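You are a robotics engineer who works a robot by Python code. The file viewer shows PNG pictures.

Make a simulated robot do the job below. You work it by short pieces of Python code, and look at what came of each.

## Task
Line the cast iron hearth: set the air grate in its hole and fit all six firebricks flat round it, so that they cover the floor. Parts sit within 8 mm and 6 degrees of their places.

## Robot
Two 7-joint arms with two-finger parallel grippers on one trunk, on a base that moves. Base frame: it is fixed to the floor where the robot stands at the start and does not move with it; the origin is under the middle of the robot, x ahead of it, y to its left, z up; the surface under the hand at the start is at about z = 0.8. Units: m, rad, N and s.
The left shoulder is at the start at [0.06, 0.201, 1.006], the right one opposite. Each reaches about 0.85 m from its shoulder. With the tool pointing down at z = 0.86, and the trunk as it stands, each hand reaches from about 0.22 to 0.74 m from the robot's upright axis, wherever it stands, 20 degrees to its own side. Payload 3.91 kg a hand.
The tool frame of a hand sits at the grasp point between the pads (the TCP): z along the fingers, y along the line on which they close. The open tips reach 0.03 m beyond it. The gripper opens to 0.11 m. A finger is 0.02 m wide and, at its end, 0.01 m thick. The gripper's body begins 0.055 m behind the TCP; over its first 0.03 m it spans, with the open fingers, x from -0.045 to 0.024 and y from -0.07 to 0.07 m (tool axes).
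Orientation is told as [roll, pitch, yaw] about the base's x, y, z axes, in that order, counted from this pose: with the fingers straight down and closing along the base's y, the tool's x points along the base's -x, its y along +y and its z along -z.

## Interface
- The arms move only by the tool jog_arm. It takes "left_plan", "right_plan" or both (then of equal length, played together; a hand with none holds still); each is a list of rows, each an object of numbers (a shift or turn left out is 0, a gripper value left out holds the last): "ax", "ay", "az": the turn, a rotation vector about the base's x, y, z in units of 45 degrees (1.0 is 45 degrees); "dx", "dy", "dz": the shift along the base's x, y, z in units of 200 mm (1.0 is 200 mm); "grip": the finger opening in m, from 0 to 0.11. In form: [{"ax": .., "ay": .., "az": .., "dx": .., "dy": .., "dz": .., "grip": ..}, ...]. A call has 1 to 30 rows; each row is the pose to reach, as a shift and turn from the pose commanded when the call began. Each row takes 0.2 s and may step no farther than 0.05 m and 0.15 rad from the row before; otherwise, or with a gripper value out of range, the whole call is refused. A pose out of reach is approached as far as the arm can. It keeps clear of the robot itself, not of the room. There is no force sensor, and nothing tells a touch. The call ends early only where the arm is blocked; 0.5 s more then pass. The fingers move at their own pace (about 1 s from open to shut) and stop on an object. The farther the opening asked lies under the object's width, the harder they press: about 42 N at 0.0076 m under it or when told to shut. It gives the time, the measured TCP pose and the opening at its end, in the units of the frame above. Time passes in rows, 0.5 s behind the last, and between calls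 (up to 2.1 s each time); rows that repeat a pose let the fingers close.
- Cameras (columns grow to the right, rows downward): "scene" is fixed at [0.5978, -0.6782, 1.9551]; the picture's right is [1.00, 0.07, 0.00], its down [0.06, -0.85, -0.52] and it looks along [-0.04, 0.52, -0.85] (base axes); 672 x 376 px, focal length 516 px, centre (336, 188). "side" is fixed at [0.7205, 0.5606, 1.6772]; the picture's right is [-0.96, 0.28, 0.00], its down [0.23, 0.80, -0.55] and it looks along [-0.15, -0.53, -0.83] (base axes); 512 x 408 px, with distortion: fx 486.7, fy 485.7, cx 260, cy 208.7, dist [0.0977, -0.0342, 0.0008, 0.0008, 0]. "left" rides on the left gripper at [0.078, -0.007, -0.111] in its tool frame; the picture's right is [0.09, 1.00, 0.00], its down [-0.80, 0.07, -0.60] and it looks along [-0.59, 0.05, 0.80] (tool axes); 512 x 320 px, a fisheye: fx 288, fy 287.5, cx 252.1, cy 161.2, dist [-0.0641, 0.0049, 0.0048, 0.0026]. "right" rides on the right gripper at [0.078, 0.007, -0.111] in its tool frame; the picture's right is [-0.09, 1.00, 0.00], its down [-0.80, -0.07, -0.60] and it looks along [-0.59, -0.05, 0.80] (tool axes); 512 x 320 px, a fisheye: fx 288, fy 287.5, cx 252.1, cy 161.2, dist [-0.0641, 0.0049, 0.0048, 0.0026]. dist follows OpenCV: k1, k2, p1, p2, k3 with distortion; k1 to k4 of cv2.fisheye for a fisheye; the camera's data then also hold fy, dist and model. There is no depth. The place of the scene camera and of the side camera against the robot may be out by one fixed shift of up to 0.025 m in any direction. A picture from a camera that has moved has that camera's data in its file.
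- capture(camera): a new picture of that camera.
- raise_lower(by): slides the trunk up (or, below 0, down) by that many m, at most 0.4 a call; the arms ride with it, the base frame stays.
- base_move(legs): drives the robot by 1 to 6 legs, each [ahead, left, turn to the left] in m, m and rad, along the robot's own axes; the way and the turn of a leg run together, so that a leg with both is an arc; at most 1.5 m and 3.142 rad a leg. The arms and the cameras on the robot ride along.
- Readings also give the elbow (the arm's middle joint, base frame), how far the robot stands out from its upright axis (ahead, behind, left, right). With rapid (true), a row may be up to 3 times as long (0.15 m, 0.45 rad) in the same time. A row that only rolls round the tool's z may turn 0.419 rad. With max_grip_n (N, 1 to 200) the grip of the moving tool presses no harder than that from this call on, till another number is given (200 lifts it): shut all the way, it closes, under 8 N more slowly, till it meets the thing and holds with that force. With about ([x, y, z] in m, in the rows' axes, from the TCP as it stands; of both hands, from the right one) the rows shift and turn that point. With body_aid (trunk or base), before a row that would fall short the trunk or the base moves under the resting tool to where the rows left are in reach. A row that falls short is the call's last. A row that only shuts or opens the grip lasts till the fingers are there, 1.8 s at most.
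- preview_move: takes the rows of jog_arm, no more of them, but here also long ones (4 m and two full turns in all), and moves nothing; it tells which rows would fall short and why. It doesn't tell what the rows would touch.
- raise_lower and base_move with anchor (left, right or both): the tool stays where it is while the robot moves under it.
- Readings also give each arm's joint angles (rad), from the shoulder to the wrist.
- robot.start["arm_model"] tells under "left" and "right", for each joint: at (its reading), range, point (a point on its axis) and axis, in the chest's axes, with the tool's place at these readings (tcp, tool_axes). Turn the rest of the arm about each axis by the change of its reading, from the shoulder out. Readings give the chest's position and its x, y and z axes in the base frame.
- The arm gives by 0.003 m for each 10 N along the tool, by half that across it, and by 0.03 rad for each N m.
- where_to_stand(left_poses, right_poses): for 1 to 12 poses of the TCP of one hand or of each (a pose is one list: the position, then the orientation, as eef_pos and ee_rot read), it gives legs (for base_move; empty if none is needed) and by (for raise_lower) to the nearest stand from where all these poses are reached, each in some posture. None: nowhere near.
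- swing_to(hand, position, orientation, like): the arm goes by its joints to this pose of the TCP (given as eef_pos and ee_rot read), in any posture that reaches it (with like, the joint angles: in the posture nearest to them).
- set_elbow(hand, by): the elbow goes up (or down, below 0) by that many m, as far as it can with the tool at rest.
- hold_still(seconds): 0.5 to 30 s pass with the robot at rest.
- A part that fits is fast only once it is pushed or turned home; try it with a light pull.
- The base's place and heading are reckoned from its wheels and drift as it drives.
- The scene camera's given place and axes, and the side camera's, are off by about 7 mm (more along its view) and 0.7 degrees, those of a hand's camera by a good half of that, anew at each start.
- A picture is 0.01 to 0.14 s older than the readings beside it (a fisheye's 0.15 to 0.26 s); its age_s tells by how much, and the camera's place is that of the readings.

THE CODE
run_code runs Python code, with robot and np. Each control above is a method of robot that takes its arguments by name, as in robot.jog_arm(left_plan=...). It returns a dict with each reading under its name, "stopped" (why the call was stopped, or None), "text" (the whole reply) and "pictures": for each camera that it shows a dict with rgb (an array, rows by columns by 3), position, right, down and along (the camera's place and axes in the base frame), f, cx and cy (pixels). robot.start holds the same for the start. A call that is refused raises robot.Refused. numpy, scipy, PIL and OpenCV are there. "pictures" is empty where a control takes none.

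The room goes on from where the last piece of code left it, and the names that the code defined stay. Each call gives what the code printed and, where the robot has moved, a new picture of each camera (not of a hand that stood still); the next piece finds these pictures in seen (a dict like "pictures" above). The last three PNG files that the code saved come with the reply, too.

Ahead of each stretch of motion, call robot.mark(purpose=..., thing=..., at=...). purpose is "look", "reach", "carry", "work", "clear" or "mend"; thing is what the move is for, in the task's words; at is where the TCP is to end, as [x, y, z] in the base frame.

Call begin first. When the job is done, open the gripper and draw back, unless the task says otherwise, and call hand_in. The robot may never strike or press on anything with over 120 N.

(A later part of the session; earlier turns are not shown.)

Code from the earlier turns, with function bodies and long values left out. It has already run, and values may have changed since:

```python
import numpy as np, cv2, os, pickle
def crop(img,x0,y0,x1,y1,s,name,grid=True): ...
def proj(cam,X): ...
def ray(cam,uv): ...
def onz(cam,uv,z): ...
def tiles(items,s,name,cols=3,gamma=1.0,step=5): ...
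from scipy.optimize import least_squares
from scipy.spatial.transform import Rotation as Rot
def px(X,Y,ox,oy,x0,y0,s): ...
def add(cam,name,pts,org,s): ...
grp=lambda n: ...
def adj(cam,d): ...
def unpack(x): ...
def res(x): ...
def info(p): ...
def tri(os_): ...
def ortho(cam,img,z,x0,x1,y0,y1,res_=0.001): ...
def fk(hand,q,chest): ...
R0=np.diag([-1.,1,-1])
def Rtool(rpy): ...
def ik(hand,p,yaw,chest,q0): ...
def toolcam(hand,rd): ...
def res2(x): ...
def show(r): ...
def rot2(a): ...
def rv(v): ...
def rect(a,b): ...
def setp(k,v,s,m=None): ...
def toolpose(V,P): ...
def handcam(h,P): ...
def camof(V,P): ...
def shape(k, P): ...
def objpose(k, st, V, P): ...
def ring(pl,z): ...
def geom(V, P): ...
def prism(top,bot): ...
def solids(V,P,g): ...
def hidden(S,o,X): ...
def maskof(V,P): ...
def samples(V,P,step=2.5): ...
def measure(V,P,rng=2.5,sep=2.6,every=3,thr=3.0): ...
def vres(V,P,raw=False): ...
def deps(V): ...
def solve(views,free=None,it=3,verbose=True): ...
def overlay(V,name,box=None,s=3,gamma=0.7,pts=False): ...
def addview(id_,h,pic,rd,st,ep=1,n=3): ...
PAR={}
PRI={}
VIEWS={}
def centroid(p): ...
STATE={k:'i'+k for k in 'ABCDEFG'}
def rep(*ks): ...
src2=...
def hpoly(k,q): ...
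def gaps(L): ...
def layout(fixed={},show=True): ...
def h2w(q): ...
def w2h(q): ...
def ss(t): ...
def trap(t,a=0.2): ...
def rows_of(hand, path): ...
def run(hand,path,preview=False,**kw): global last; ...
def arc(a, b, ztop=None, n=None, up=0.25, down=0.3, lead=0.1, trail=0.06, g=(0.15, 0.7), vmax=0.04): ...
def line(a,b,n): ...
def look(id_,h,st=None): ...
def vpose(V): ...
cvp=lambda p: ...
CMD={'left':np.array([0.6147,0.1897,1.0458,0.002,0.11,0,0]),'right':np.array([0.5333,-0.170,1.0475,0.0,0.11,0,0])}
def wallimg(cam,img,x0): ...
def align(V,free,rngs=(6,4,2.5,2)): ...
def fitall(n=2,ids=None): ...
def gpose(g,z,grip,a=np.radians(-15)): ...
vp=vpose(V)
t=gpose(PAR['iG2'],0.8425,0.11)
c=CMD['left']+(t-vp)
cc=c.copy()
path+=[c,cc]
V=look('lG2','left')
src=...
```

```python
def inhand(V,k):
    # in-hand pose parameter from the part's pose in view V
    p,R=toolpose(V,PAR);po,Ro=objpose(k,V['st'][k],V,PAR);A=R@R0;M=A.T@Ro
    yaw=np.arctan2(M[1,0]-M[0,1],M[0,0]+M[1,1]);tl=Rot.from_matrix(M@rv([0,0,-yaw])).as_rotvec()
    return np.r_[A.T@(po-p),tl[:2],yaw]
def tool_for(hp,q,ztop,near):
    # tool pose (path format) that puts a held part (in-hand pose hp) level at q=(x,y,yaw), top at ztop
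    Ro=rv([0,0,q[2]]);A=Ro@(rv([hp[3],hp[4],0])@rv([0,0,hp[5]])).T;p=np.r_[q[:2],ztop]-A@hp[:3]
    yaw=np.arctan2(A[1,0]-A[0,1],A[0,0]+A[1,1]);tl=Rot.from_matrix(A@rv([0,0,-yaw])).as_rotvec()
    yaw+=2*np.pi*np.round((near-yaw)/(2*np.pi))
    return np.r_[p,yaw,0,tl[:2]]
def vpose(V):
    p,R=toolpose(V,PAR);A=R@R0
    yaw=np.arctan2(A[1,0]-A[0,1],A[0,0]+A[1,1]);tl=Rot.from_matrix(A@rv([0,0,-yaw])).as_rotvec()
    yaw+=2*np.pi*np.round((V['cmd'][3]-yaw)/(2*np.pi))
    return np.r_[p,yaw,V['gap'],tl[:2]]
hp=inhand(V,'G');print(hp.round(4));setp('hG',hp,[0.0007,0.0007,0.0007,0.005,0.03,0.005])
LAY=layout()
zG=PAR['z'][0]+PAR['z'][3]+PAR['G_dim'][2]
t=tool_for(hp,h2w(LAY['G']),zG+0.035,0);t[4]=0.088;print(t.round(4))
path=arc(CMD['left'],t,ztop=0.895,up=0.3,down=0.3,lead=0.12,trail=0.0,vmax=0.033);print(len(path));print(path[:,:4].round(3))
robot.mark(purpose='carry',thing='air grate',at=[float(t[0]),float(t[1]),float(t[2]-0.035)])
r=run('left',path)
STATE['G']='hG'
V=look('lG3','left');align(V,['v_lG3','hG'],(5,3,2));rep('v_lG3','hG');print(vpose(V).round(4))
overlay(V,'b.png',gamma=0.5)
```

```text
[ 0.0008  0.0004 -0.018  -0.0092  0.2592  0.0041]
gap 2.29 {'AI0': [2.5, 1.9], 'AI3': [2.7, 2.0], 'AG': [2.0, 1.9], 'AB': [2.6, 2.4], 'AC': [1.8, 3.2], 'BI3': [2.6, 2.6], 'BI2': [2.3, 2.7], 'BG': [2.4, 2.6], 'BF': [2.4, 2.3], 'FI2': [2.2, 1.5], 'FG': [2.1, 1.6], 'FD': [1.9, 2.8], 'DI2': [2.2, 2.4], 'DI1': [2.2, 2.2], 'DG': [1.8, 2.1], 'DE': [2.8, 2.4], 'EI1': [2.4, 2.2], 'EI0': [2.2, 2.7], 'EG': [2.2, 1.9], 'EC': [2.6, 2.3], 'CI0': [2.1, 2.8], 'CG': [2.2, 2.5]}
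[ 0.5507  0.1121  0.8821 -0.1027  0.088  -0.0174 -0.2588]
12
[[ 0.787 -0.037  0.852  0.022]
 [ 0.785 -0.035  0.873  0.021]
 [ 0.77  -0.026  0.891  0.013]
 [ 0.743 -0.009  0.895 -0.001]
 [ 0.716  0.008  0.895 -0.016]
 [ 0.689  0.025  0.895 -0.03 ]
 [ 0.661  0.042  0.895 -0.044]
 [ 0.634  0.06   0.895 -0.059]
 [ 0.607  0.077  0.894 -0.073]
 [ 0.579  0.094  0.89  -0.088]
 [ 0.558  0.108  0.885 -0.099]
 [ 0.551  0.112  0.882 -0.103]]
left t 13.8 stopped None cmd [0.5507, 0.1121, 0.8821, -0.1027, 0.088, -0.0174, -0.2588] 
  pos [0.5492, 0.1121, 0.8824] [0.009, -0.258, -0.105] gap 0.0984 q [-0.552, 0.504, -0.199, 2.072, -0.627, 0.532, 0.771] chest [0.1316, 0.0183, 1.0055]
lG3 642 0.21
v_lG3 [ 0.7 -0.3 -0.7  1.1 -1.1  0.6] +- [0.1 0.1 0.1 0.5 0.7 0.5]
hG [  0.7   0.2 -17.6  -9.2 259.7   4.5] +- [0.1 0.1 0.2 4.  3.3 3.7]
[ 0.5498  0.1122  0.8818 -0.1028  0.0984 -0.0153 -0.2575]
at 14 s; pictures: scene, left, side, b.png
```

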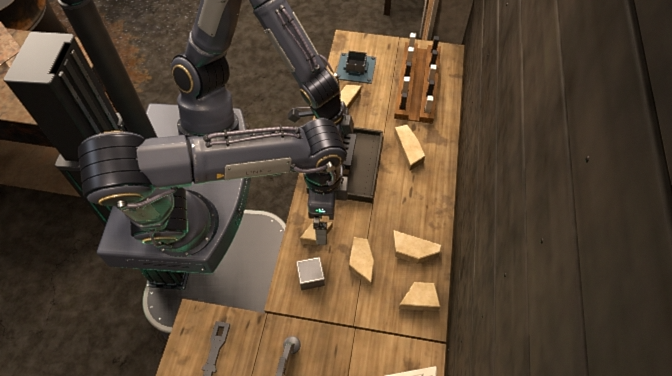

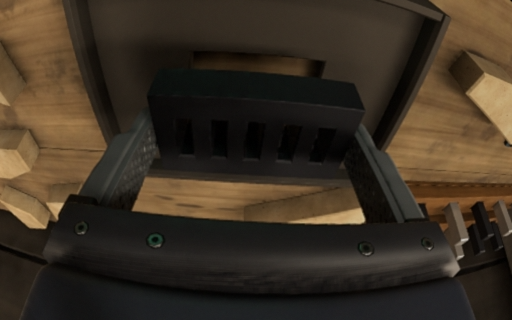

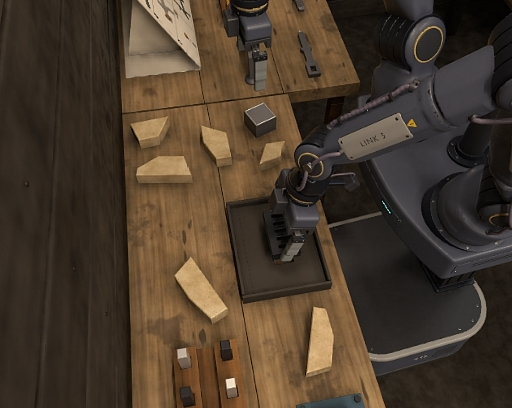

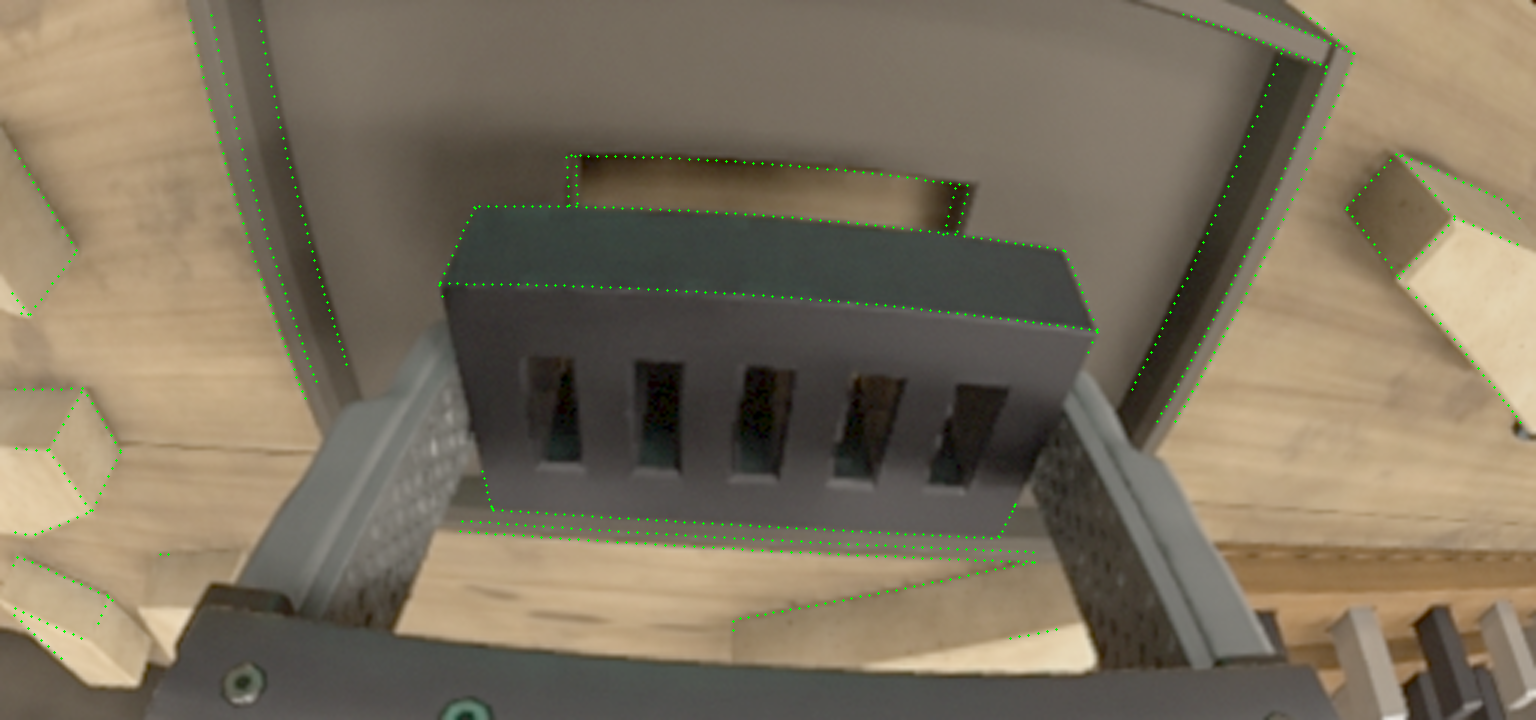

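```python
PAR['O'][1]+=0.0005;PAR['O'][3]+=0.0006
measure(V,PAR,rng=3);solve(list(VIEWS.values()),it=2)
fitall(2);rep('z','H','H_dim','O','G_dim','hG','he_left','v_lG0','v_lG1','v_lG2','v_lG3')
overlay(V,'a.png',box=(170,35,350,100),s=8,gamma=0.45,pts=True)
def edgeres(V):
    e=vres(V,PAR,True);print(V['id'],{f"{V['ed'][int(i)][0]}{V['ed'][int(i)][1]}":(int((V['ob'][:,0]==i).sum()),round(float(np.median(e[V['ob'][:,0]==i])),2)) for i in np.unique(V['ob'][:,0]) if V['ed'][int(i)][0][0] in 'HIOG'})
for k in ['l0','l1','r0','r1','lG0','lG3','side0','scene0']: edgeres(VIEWS[k])
overlay(VIEWS['l0'],'b.png',box=(160,60,250,120),s=12,gamma=0.45,pts=True)
def partpose(V,k):
    p,R=objpose(k,V['st'][k],V,PAR);yaw=np.arctan2(R[1,0]-R[0,1],R[0,0]+R[1,1]);tl=Rot.from_matrix(R@rv([0,0,-yaw])).as_rotvec()
    return w2h(np.r_[p[:2],yaw]),p[2],tl[:2]
print(partpose(V,'G'))
```

```text
scene0:251/0.14 side0:399/0.12 l0:609/0.14 l1:418/0.16 r0:257/0.13 r1:447/0.20 lG0:292/0.28 scene1:26/0.14 side1:165/0.18 lG1:323/0.15 lG2:307/0.12 lG3:687/0.17
scene0:250/0.14 side0:330/0.13 l0:611/0.14 l1:418/0.17 r0:258/0.13 r1:444/0.18 lG0:295/0.29 scene1:26/0.14 side1:96/0.29 lG1:324/0.15 lG2:301/0.11 lG3:667/0.16
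z [800.2  27.7  25.6   8.8  25.4] +- [0.6 0.2 0.2 0.2 0.2]
H [563.1 109.1 -98.7] +- [0.5 0.5 1.9]
H_dim [ 79.3 102.8   5. ] +- [0.2 0.2 0.1]
O [-7.4  3.1 18.4 41. ] +- [0.1 0.1 0.1 0.1]
G_dim [27.4 49.1 20.7] +- [0.1 0.1 0.2]
hG [  0.8   0.2 -17.8  -9.1 259.6   4.2] +- [0.2 0.2 0.4 4.1 4.3 3.8]
he_left [-3.1 -0.1 11.  -3.4 -1.7  1.5] +- [0.3 0.3 0.3 1.6 1.9 1.7]
v_lG0 [ 1.6 -1.9  0.   0.2 -1.8 -4. ] +- [0.5 0.5 0.4 2.4 2.1 1.8]
v_lG1 [-0.7  1.7 -0.2 -8.6 -0.   5.3] +- [0.5 0.5 0.4 1.8 2.7 2. ]
v_lG2 [-0.5 -0.6 -1.2  2.2 -2.2  1.2] +- [0.5 0.5 0.4 1.7 2.7 2.1]
v_lG3 [ 0.5 -0.3 -0.5  2.   0.2  1.4] +- [0.5 0.5 0.4 1.6 1.9 1.7]
l0 {'Gt0': (7, 0.03), 'Gt2': (11, 0.11), 'Gt3': (1, -0.16), 'Gb0': (6, 0.1), 'Gb3': (5, 0.03), 'Ht0': (53, 0.23), 'Ht1': (22, 0.13), 'Ht2': (38, 0.08), 'Ht3': (38, 0.03), 'Hb0': (55, 0.04), 'It0': (52, -0.1), 'It1': (3, 0.5), 'It3': (13, 0.07), 'Ib1': (11, 1.55), 'Ib2': (35, 0.69), 'Ot0': (18, 0.07), 'Ot2': (19, -0.07), 'Ob2': (18, -0.02)}
l1 {'Gt1': (9, -0.15), 'Gt2': (2, 0.21), 'Gb0': (18, 0.27), 'Gb3': (2, 0.06), 'Ht1': (18, 0.09), 'Ht2': (54, -0.12), 'Ht3': (26, -0.12), 'It1': (1, 0.61), 'It2': (27, 0.66), 'Ib1': (16, 1.41), 'Ib2': (39, 1.13), 'Ot3': (2, -1.37)}
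r0 {'Ht0': (27, 0.04), 'Ht1': (8, 0.04), 'Hb0': (28, 0.08), 'Hb1': (10, -0.27), 'It0': (25, -0.1), 'Ib2': (4, 0.47), 'Ib3': (22, 0.38), 'Ot0': (8, 0.1), 'Ot1': (4, -0.13), 'Ot2': (7, 0.27), 'Ot3': (4, -0.01), 'Ob2': (7, 0.08), 'Ob3': (3, 0.26)}
r1 {'Gt1': (6, 0.35), 'Gt2': (4, -0.02), 'Gb1': (7, -0.02), 'Ht1': (35, 0.13), 'Ht2': (30, -0.16), 'Hb1': (33, -0.21), 'It0': (30, -0.04), 'It2': (14, 1.4), 'Ib2': (27, 0.74), 'Ib3': (26, 0.95), 'Ot0': (10, 0.57), 'Ot1': (5, 0.07), 'Ot3': (5, 0.03), 'Ob3': (4, 0.49)}
lG0 {'Gt0': (30, 0.69), 'Gt2': (34, 0.05), 'Gt3': (14, -0.08), 'Gb0': (32, -0.27), 'Ht1': (44, -0.07), 'Ht2': (13, -0.14), 'Hb1': (45, -0.71), 'It1': (23, -0.21), 'Ib0': (26, 0.4), 'Ot0': (8, -0.75), 'Ot1': (5, -0.04), 'Ot2': (2, -0.24), 'Ob0': (6, 0.53)}
lG3 {'Gt0': (43, -0.01), 'Gt1': (1, -0.03), 'Gt2': (54, 0.0), 'Gt3': (2, -0.05), 'Gb0': (48, -0.01), 'Ht0': (11, 0.09), 'Ht1': (41, -0.16), 'Ht2': (57, -0.03), 'Ht3': (39, 0.09), 'It0': (18, -0.19), 'It1': (37, -0.02), 'It2': (20, 0.52), 'It3': (38, -0.11), 'Ib1': (28, 1.58), 'Ib3': (27, 1.56), 'Ot0': (40, -0.81), 'Ot1': (2, 0.34), 'Ot3': (3, -1.44), 'Ob1': (2, 0.41)}
side0 {'Gt0': (10, 0.02), 'Gt1': (7, -0.13), 'Gt2': (6, -1.38), 'Gt3': (7, -0.12), 'Gb3': (7, -0.05), 'Ht0': (7, 0.05), 'Hb3': (28, -0.52), 'It2': (18, -0.13), 'Ib1': (22, 1.0), 'Ot2': (9, 0.01), 'Ot3': (4, 0.24)}
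scene0 {'Gt1': (5, 0.04), 'Gt2': (9, -0.62), 'Gt3': (5, -0.11), 'Gb1': (6, 0.13), 'Hb1': (20, -0.2), 'Ib3': (17, 0.43), 'Ot1': (3, 0.07), 'Ot2': (6, 0.06)}
(array([-0.00851909,  0.0021521 ,  0.00113037]), np.float64(0.8649600400217312), array([0.00324367, 0.00300651]))
at 14 s; pictures: a.png, b.png
```

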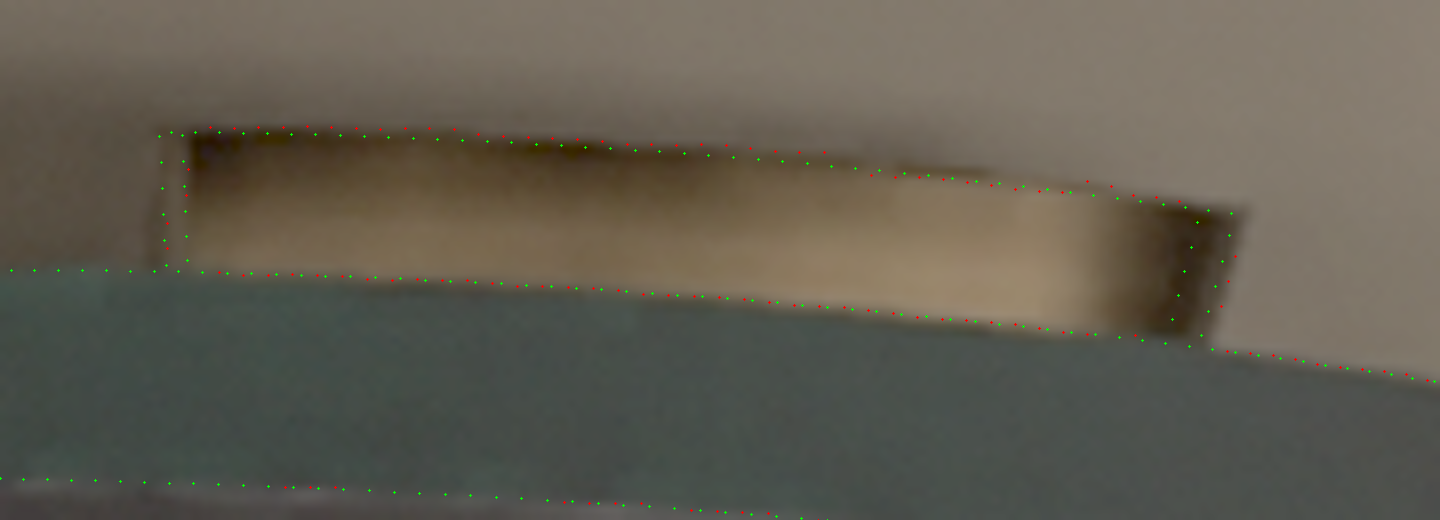

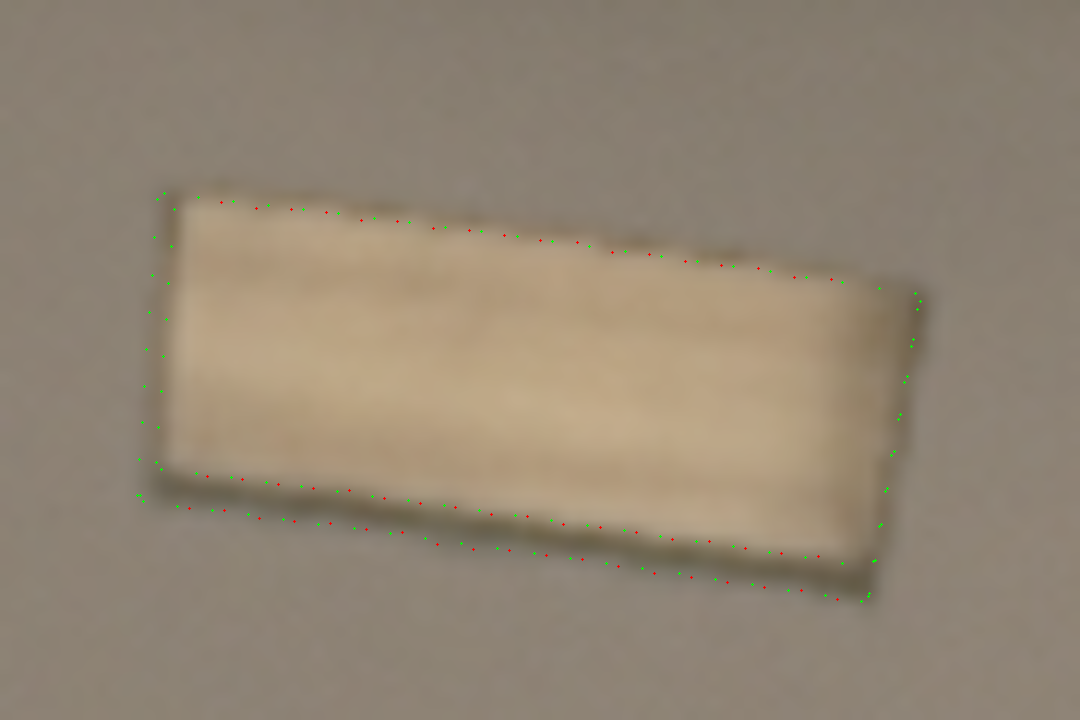

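```python
def correct(V,k,q,ztop):
    hand=V['cam'];vp=vpose(V);t=tool_for(PAR[V['st'][k]],h2w(q),ztop,vp[3]);c=V['cmd']+(t-vp);c[4]=V['cmd'][4];return c
c=correct(V,'G',np.array([-0.0074,0.0029,0]),0.8285);print((c-CMD['left']).round(4))
a=CMD['left'].copy();n=7;t=np.arange(1,n+1)/n
path=a+(c-a)*ss(t/0.45)[:,None];path[:,2]=a[2]+(c[2]-a[2])*(1-(1-ss(t))**1.3)
r=run('left',path)
V=look('lG4','left');align(V,['v_lG4'],(4,3,2));rep('v_lG4');print(partpose(V,'G'))
overlay(V,'b.png',gamma=0.5)
```

```text
[ 0.0011  0.0007 -0.0365 -0.0007  0.     -0.0035 -0.003 ]
left t 15.3 stopped None cmd [0.5518, 0.1128, 0.8457, -0.1034, 0.088, -0.0209, -0.2618] 
  pos [0.5509, 0.1125, 0.8477] [0.006, -0.257, -0.104] gap 0.0984 q [-0.55, 0.599, -0.246, 2.089, -0.674, 0.412, 0.819] chest [0.1313, 0.0183, 1.0056]
lG4 642 0.14
v_lG4 [ 0.8 -0.4  0.2  4.6 -0.8 -0.9] +- [0.1 0.1 0.  0.7 1.3 0.6]
(array([-0.00705176,  0.00323652, -0.00060783]), np.float64(0.8317059365902633), array([0.00166929, 0.0025421 ]))
at 15 s; pictures: scene, left, side, b.png
```

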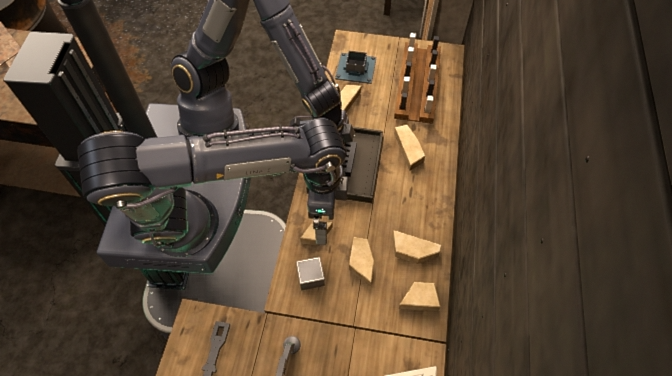

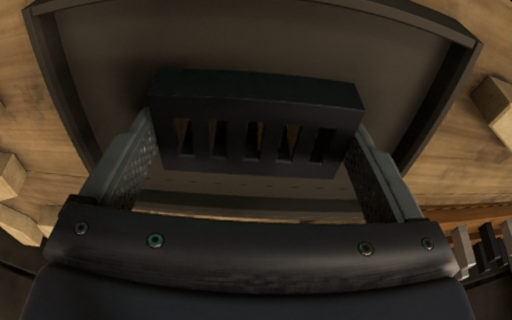

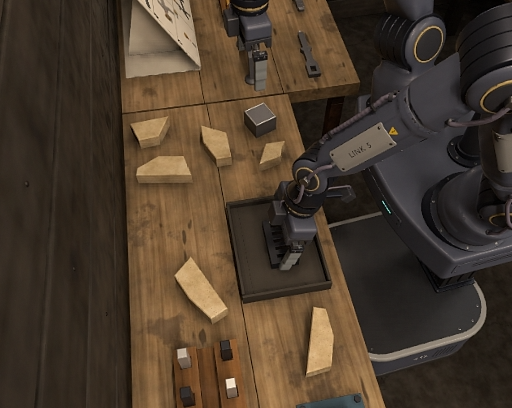

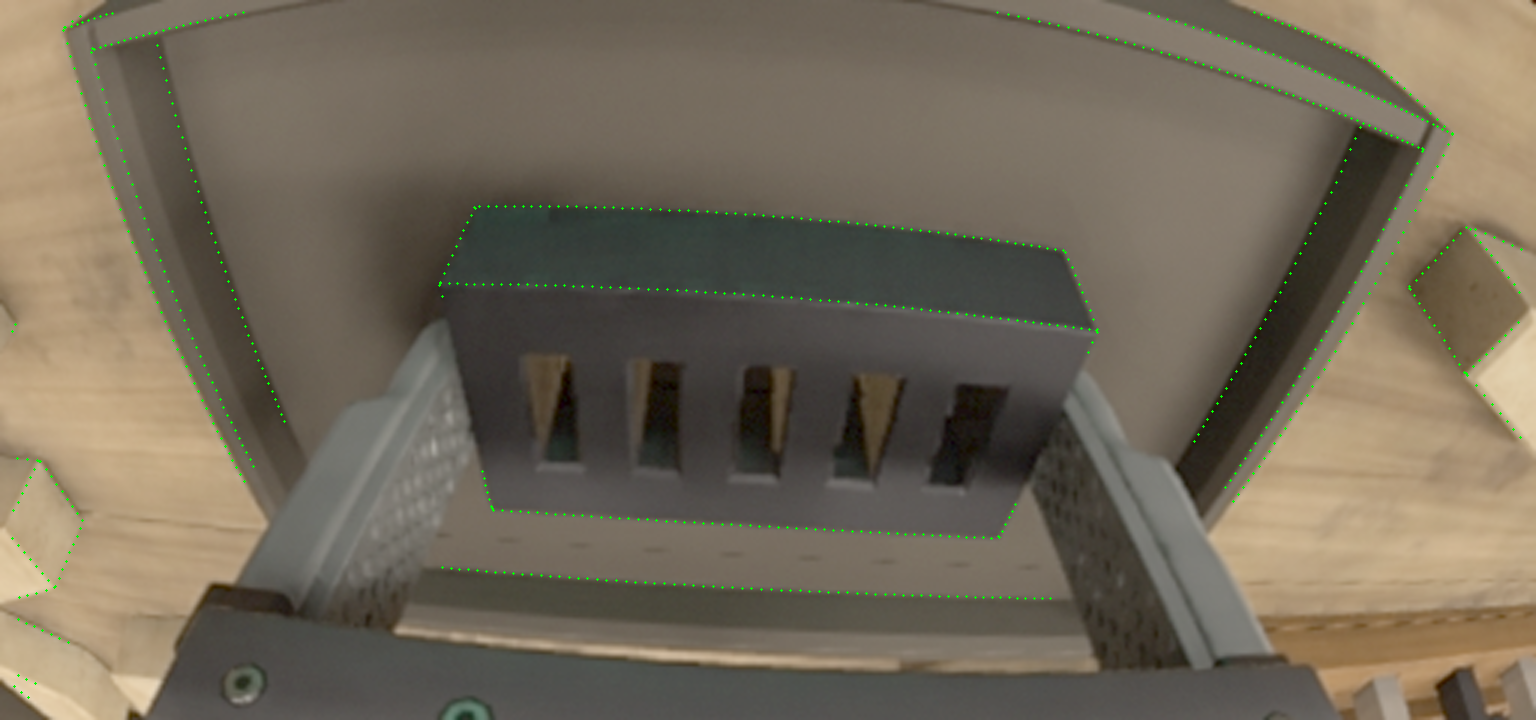

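```python
src=src.replace("g['Ib']=W(rect(a,b),z[3])","g['Ib']=W(rect(a-P['I2'][0],b-P['I2'][0]),z[3]+P['I2'][1])").replace("k=['z','H',","k=['z','I2','H',").replace("(2.5 if e[0][1]=='b' else 1)","(2 if e[0][1]=='b' and e[0][0]!='I' else 1)")
exec(src);exec(src2.split('def vpose')[0])
setp('I2',[0.0007,0.0],[0.002,0.0002])
PAR['z'][3]=0.0075;PAR['O'][2:]=[0.019,0.042]
fitall(3);rep('z','I2','H','H_dim','O','G_dim','hG','he_left','v_lG3','v_lG4')
for k in ['l0','l1','r0','r1','lG0','lG3','lG4']: edgeres(VIEWS[k])
print(partpose(V,'G'),vpose(V).round(4))
overlay(VIEWS['lG0'],'a.png',box=(380,140,480,230),s=10,gamma=0.45,pts=True)
overlay(VIEWS['r0'],'b.png',box=(405,110,475,160),s=16,gamma=0.45,pts=True)
Pn={c:robot.capture(camera=c)['pictures'][c] for c in('scene','side','right')}
tiles([(Pn['right']['rgb'],370,0,142,130)],8,'c.png',cols=1,gamma=0.45,step=10)
```

```text
scene0:250/0.12 side0:340/0.12 l0:674/0.13 l1:462/0.13 r0:260/0.11 r1:439/0.16 lG0:306/0.22 scene1:26/0.13 side1:128/0.27 lG1:323/0.15 lG2:303/0.11 lG3:681/0.13 lG4:653/0.11
z [800.1  27.6  25.5   9.5  25.4] +- [0.5 0.1 0.1 0.2 0.2]
I2 [2.3 0.3] +- [0.1 0.1]
H [563.  109.2 -98.9] +- [0.4 0.4 1.7]
H_dim [ 79.3 102.7   5. ] +- [0.1 0.2 0.1]
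O [-7.7  3.1 18.5 41.3] +- [0.1 0.1 0.1 0.1]
G_dim [27.4 49.1 20.7] +- [0.1 0.1 0.2]
hG [  0.7   0.2 -17.7  -8.6 258.5   3.3] +- [0.2 0.1 0.3 3.1 3.5 2.6]
he_left [-3.2 -0.2 11.1 -3.9 -2.   1.7] +- [0.3 0.3 0.3 1.5 1.7 1.6]
v_lG3 [ 0.2 -0.2 -0.8  1.5 -0.6  1.1] +- [0.5 0.4 0.4 1.4 1.8 1.6]
v_lG4 [ 0.6 -0.1 -0.   3.3  0.2 -1.7] +- [0.5 0.5 0.4 1.5 1.9 1.6]
l0 {'Gt0': (7, 0.02), 'Gt2': (11, 0.09), 'Gt3': (1, 0.03), 'Gb0': (6, 0.09), 'Gb3': (5, 0.06), 'Ht0': (53, 0.22), 'Ht1': (20, 0.01), 'Ht2': (38, 0.12), 'Ht3': (38, 0.0), 'Hb0': (55, 0.03), 'It0': (52, -0.05), 'It1': (2, 0.34), 'It2': (1, 1.42), 'It3': (34, 0.14), 'Ib1': (20, 0.24), 'Ib2': (34, -0.15), 'Ib3': (33, 0.04), 'Ot0': (19, 0.01), 'Ot2': (19, 0.11), 'Ob2': (18, -0.08)}
l1 {'Gt1': (9, -0.16), 'Gt2': (2, 0.18), 'Gb0': (18, 0.26), 'Gb3': (2, 0.09), 'Ht1': (18, -0.04), 'Ht2': (54, -0.06), 'Ht3': (26, -0.17), 'It1': (1, 0.48), 'It2': (23, 0.7), 'It3': (23, -0.02), 'Ib1': (16, 0.2), 'Ib2': (48, -0.16), 'Ib3': (17, 0.18), 'Ot3': (2, -1.0)}
r0 {'Ht0': (27, 0.07), 'Ht1': (8, 0.09), 'Hb0': (28, 0.06), 'Hb1': (10, -0.24), 'It0': (25, -0.01), 'Ib2': (4, -0.08), 'Ib3': (22, -0.11), 'Ot0': (8, 0.06), 'Ot1': (4, -0.14), 'Ot2': (9, 0.35), 'Ot3': (4, 0.24), 'Ob2': (8, 0.01), 'Ob3': (3, 0.25)}
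r1 {'Gt1': (6, 0.39), 'Gt2': (4, 0.04), 'Gb1': (7, 0.04), 'Ht0': (24, 0.07), 'Ht1': (35, 0.2), 'Ht2': (28, -0.01), 'Hb1': (33, -0.2), 'It2': (12, 1.53), 'Ib2': (28, -0.08), 'Ib3': (26, 0.16), 'Ot0': (10, 0.36), 'Ot1': (5, 0.17), 'Ot3': (5, 0.17), 'Ob3': (4, 0.35)}
lG0 {'Gt0': (30, 0.71), 'Gt2': (34, 0.03), 'Gt3': (14, -0.08), 'Gb0': (32, -0.26), 'Ht1': (44, -0.09), 'Ht2': (13, -0.07), 'Hb1': (45, -0.71), 'Hb2': (1, -0.83), 'It1': (24, -0.18), 'Ib0': (27, -0.11), 'Ot0': (8, -0.18), 'Ot1': (6, -0.09), 'Ot2': (2, -0.79), 'Ob0': (7, 0.56)}
lG3 {'Gt0': (43, 0.03), 'Gt1': (1, 0.07), 'Gt2': (54, 0.03), 'Gt3': (2, 0.01), 'Gb0': (47, 0.03), 'Ht0': (11, 0.09), 'Ht1': (41, -0.16), 'Ht2': (57, 0.03), 'Ht3': (39, 0.09), 'It0': (18, -0.1), 'It1': (37, 0.04), 'It2': (17, 0.62), 'It3': (38, -0.03), 'Ib1': (37, -0.17), 'Ib3': (37, 0.01), 'Ot0': (39, -1.18), 'Ot1': (1, 1.12), 'Ot3': (4, -0.35), 'Ob1': (2, 0.88)}
lG4 {'Gt0': (44, 0.05), 'Gt1': (4, -0.06), 'Gt2': (54, 0.02), 'Gt3': (6, -0.05), 'Gb0': (56, -0.04), 'Ht0': (45, 0.06), 'Ht1': (46, -0.02), 'Ht3': (33, 0.06), 'Hb0': (18, -0.47), 'It0': (70, -0.25), 'It1': (41, 0.13), 'It3': (36, -0.11), 'Ib1': (39, -0.02), 'Ib2': (67, -0.14), 'Ib3': (34, 0.01)}
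(array([-0.0072262 ,  0.0032952 , -0.00213518]), np.float64(0.8315606781992274), array([0.00075102, 0.00246556])) [ 0.551   0.1134  0.8485 -0.1044  0.0984 -0.0177 -0.2556]
at 15 s; pictures: a.png, b.png, c.png
```

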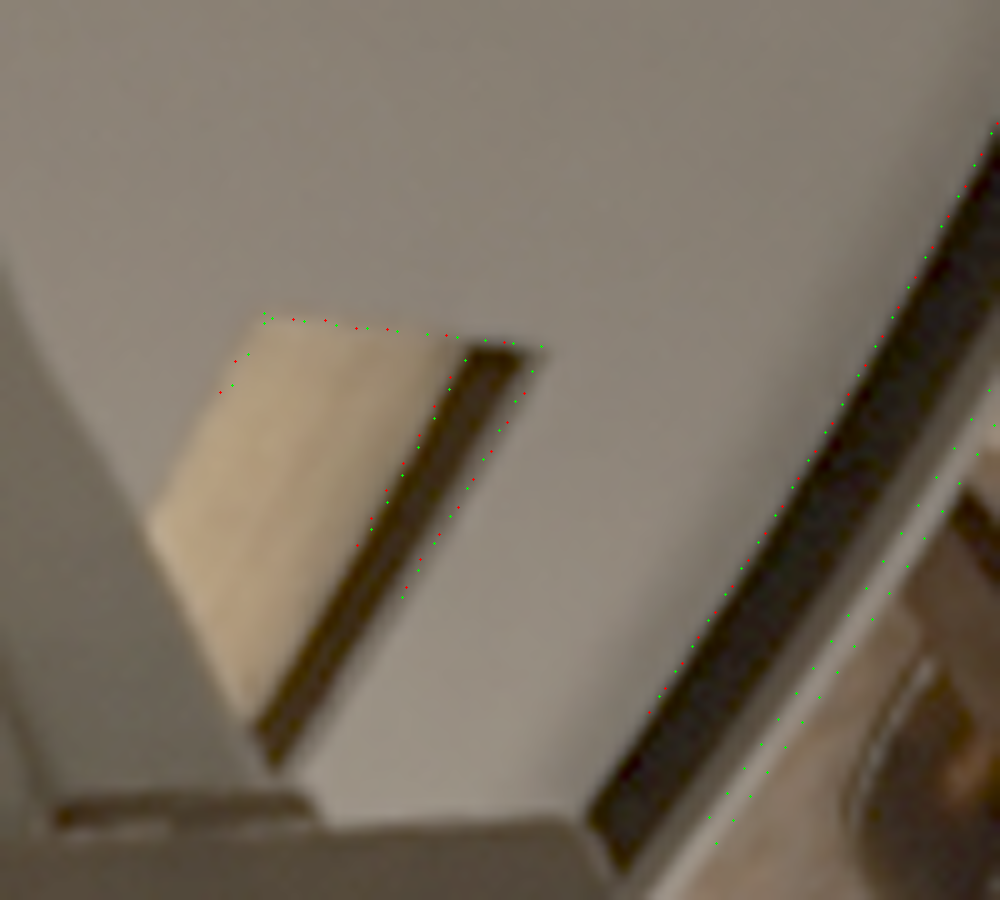

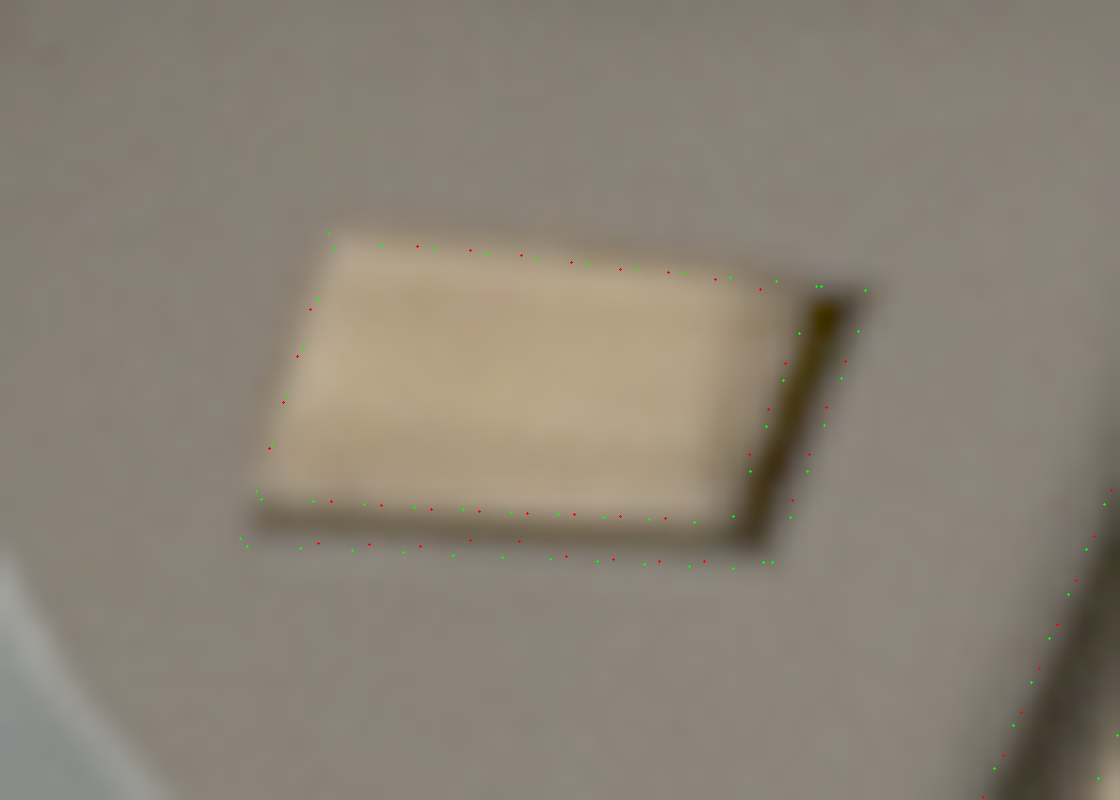

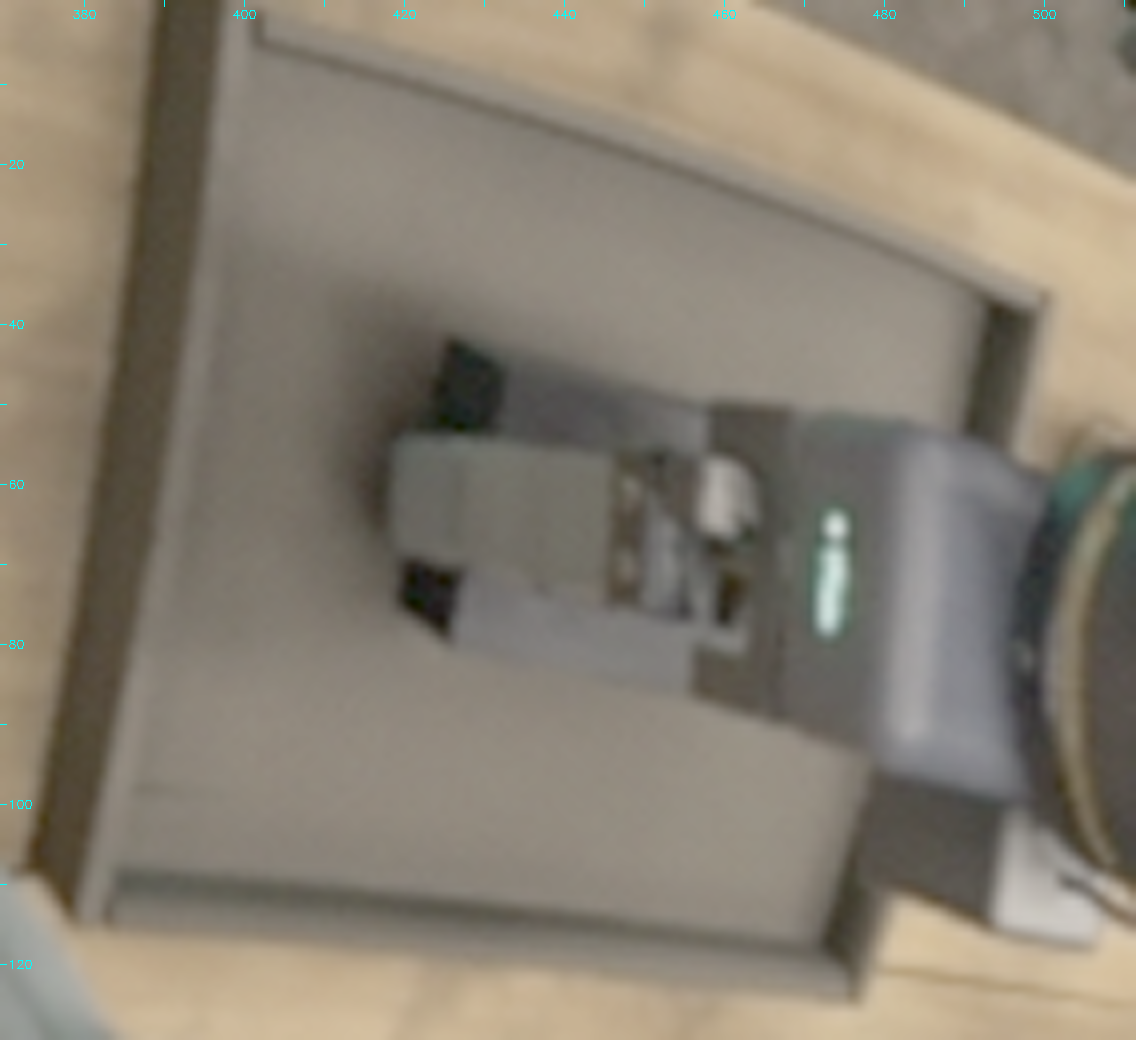

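```python
def hl(X): H=PAR['H'];return (X[:,:2]-H[:2])@rot2(H[2])
dots={'lG4':[px(x,y,0,0,0,0,3) for x,y in[(442,535),(505,540),(580,545),(655,550),(733,553),(810,558),(885,561),(958,565),(1030,567)]],
'lG0':[px(x,y,0,0,300,60,6) for x,y in[(485,285),(465,350),(440,410),(405,505)]],
'l0':[px(x,y,0,0,110,20,6) for x,y in[(288,678),(335,686),(383,693),(433,699),(535,713),(587,721),(692,737),(800,752),(853,759)]],
'side0':[px(x,y,0,0,168,180,8) for x,y in[(571,308),(596,444),(603,485),(624,580),(636,655)]]}
for z in(0.806,0.808,0.810,0.812):
    print(z,{k:(hl(onz(camof(VIEWS[k],PAR),d,z))[:,0].mean()*1000).round(1) for k,d in dots.items()})
tiles([(VIEWS['lG4']['img'],10,0,110,90),(VIEWS['lG4']['img'],400,0,110,90),(VIEWS['lG4']['img'],130,150,110,80),(VIEWS['lG3']['img'],380,0,110,90)],7,'a.png',cols=2,gamma=0.45,step=10)
```

```text
0.806 {'lG4': np.float64(67.6), 'lG0': np.float64(59.8), 'l0': np.float64(64.7), 'side0': np.float64(62.0)}
0.808 {'lG4': np.float64(64.6), 'lG0': np.float64(61.0), 'l0': np.float64(63.4), 'side0': np.float64(62.1)}
0.81 {'lG4': np.float64(61.7), 'lG0': np.float64(62.2), 'l0': np.float64(62.1), 'side0': np.float64(62.3)}
0.812 {'lG4': np.float64(58.7), 'lG0': np.float64(63.3), 'l0': np.float64(60.8), 'side0': np.float64(62.4)}
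at 15 s; pictures: a.png
```

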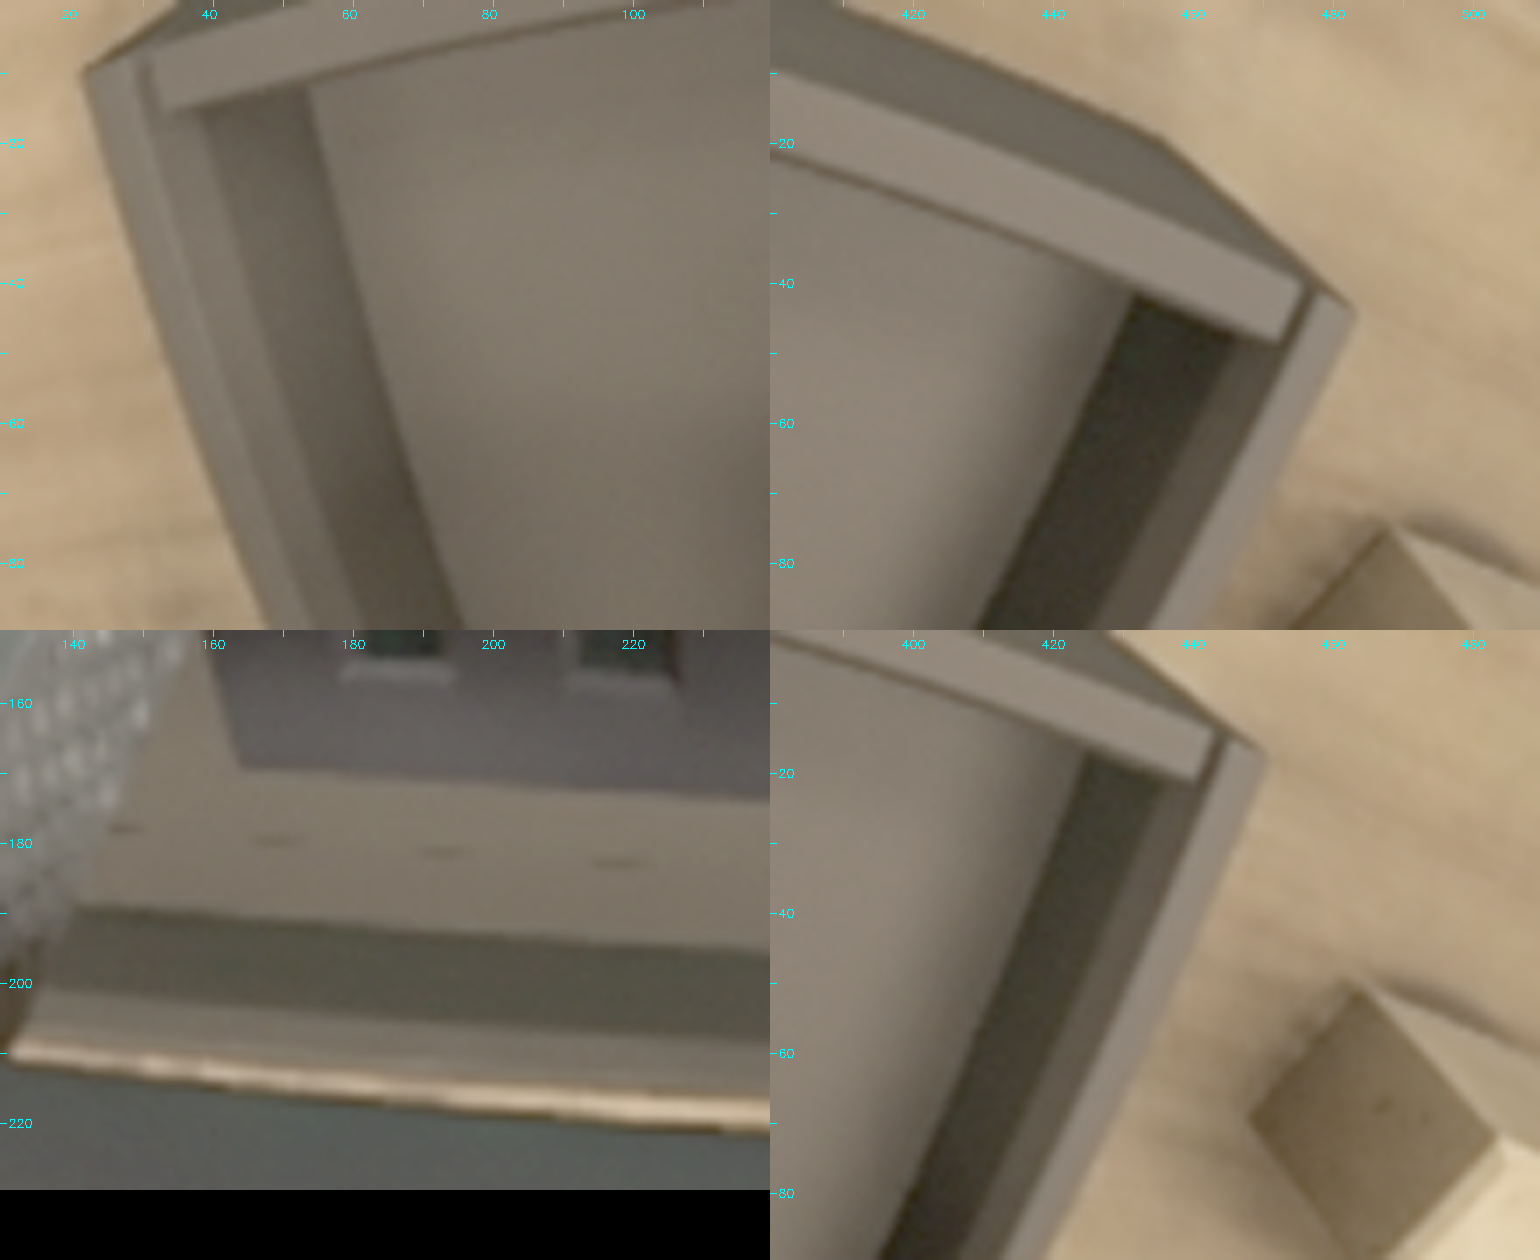

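```python
src=src.replace("g['Ib']=W(rect(a-P['I2'][0],b-P['I2'][0]),z[3]+P['I2'][1])","g['Ib']=W(rect(a-P['I2'][0],b-P['I2'][0]),z[3]);g['Mm']=W(rect(a-P['I2'][0],b-P['I2'][0]),z[2]-P['I2'][1])")
src=src.replace("            if k[1]=='t': ed.append","            if k[1]=='t' and k!='It': ed.append")
src=src.replace("        t=np.array([g['Ib'][i],g['Ib'][j],g['Ot'][j]","        t=np.array([g['Ht'][i],g['Ht'][j],g['Mm'][j],g['Mm'][i]]);t[:,2]=g['Mm'][0,2];b=t.copy();b[:,2]=g['Hb'][0,2];S.append(prism(t,b))\n        t=np.array([g['Ib'][i],g['Ib'][j],g['Ot'][j]")
src2=src2.replace("pl['I']=rect(*PAR['H_dim'][:2])","pl['I']=rect(*(PAR['H_dim'][:2]-PAR['I2'][0]))").split('def vpose')[0]
exec(src);exec(src2)
setp('I2',[0.0023,0.0042],[0.001,0.002])
PAR['z'][3]=0.0098;PRI['z'][0][3]=0.0098;PRI['z'][1][3]=0.0002
for W in VIEWS.values(): W['skip']=tuple(W.get('skip',()))+(('Mm',) if W['cam'] in('scene','side') else ())
fitall(3);rep('z','I2','H','H_dim','O','G_dim','hG','he_left')
for k in ['lG3','lG4']: edgeres(VIEWS[k])
print(partpose(V,'G'))
LAY=layout()
def layout3():
    fr='ABCDEF';L0=LAY
    def mk(x): return {'G':np.r_[x[18:20],0],**{k:x[3*i:3*i+3] for i,k in enumerate(fr)}}
    def f(x): return np.concatenate([v-(x[20] if k[1]=='I' else x[21] if k[1]=='G' else x[22]) for k,v in gaps(mk(x)).items()]+[(x[20:21]-x[21])*0.01])*1000
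    s=least_squares(f,np.r_[np.concatenate([L0[k] for k in fr]),L0['G'][:2],.001,.001,.001]);print('G',(s.x[18:20]*1000).round(2),'wall,grate,brick gaps',(s.x[20:]*1000).round(2),'rms',s.fun.std().round(2))
layout3()
overlay(V,'b.png',gamma=0.5)
```

```text
scene0:250/0.13 side0:307/0.13 l0:595/0.15 l1:419/0.13 r0:234/0.12 r1:426/0.15 lG0:304/0.18 scene1:26/0.14 side1:93/0.38 lG1:324/0.15 lG2:302/0.11 lG3:700/0.13 lG4:732/0.09
z [800.   27.7  25.6   9.6  25.4] +- [0.5 0.1 0.1 0.1 0.2]
I2 [2.1 3.6] +- [0.1 0.1]
H [563.  109.3 -98.8] +- [0.4 0.4 1.7]
H_dim [ 79.4 102.8   5. ] +- [0.2 0.2 0.1]
O [-7.6  3.1 18.4 41.3] +- [0.1 0.1 0.1 0.1]
G_dim [27.4 49.1 20.6] +- [0.1 0.1 0.2]
hG [  0.7   0.2 -17.7  -8.6 258.5   3.3] +- [0.2 0.1 0.3 3.  3.4 2.6]
he_left [-3.1 -0.2 11.1 -3.8 -2.3  1.8] +- [0.3 0.3 0.3 1.5 1.7 1.6]
lG3 {'Gt0': (43, 0.03), 'Gt1': (1, 0.08), 'Gt2': (14, 0.01), 'Gt3': (2, 0.02), 'Gb0': (48, 0.03), 'Ht0': (11, 0.09), 'Ht1': (41, -0.15), 'Ht2': (56, 0.03), 'Ht3': (39, 0.09), 'It0': (1, -0.04), 'It1': (37, 0.09), 'It2': (17, 0.63), 'It3': (38, -0.02), 'Ib1': (38, -0.07), 'Ib3': (36, 0.07), 'Ot0': (34, -1.2), 'Ot1': (1, 1.24), 'Ot3': (4, -0.44), 'Ob1': (2, 0.94)}
lG4 {'Gt0': (44, 0.05), 'Gt1': (4, -0.06), 'Gt2': (54, 0.02), 'Gt3': (6, -0.05), 'Gb0': (56, -0.04), 'Ht0': (46, -0.01), 'Ht1': (46, -0.02), 'Ht3': (33, 0.05), 'Hb0': (18, -0.48), 'It0': (4, 0.01), 'It1': (41, 0.12), 'It3': (36, -0.09), 'Ib1': (39, -0.0), 'Ib2': (67, -0.32), 'Ib3': (33, 0.02)}
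(array([-0.00725679,  0.00325817, -0.00214435]), np.float64(0.8315460754820398), array([0.00105569, 0.0021772 ]))
gap 1.28 {'AI0': [1.2, 1.3], 'AI3': [1.6, 1.3], 'AG': [1.5, 1.0], 'AB': [1.5, 0.9], 'AC': [0.8, 2.0], 'BI3': [1.4, 1.1], 'BI2': [1.2, 1.3], 'BG': [1.2, 1.3], 'BF': [1.4, 1.3], 'FI2': [1.3, 0.8], 'FG': [1.4, 0.7], 'FD': [0.9, 1.8], 'DI2': [0.9, 1.5], 'DI1': [1.3, 1.4], 'DG': [1.1, 1.4], 'DE': [1.4, 1.1], 'EI1': [1.5, 1.5], 'EI0': [0.9, 1.4], 'EG': [1.5, 1.4], 'EC': [1.7, 1.2], 'CI0': [1.1, 1.6], 'CG': [1.2, 1.4]}
G [-7.79  2.91] wall,grate,brick gaps [0.85 1.65 1.87] rms 0.25
at 15 s; pictures: b.png
```

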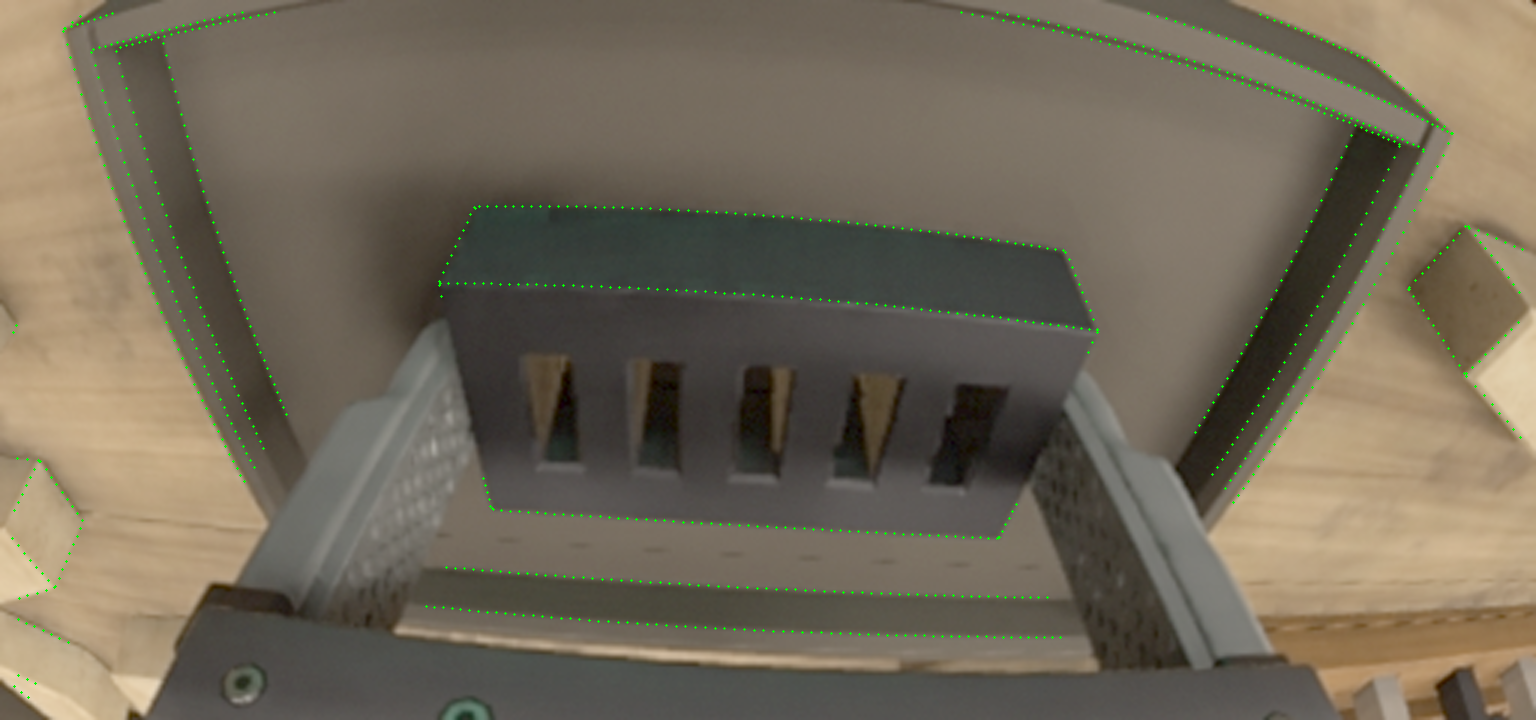

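```python
q,zt,_=partpose(V,'G')
robot.mark(purpose='clear',thing='air grate',at=[float(x) for x in CMD['left'][:3]])
c=CMD['left'].copy();c[4]=0.11
r=run('left',[c])
setp('pG',[*h2w(q),0.001,0,0],[0.002,0.002,0.02,0.002,0.01,0.01]);STATE['G']='pG'
V=look('lG5','left');align(V,['v_lG5','pG'],(4,3,2));rep('v_lG5','pG');print(partpose(V,'G'),vpose(V).round(4))
overlay(V,'b.png',gamma=0.5)
```

```text
left t 15.9 stopped None cmd [0.5518, 0.1128, 0.8457, -0.1034, 0.11, -0.0209, -0.2618] 
  pos [0.551, 0.1128, 0.8463] [0.006, -0.257, -0.104] gap 0.1099 q [-0.548, 0.602, -0.248, 2.089, -0.675, 0.407, 0.819] chest [0.1313, 0.0183, 1.0055]
lG5 720 0.11
v_lG5 [-0.5  0.1  0.8  0.9 -1.6 -0.5] +- [0.1 0.1 0.  0.6 0.8 0.5]
pG [ 556.   113.1 -101.     1.2   -0.9    2.6] +- [0.2 0.2 5.7 0.2 5.6 3.9]
(array([-0.00740168,  0.00311982, -0.0022139 ]), np.float64(0.8314493081695931), array([-0.00085496,  0.00259246])) [ 0.5508  0.1134  0.8481 -0.1034  0.1099 -0.0199 -0.2561]
at 16 s; pictures: scene, left, side, b.png
```

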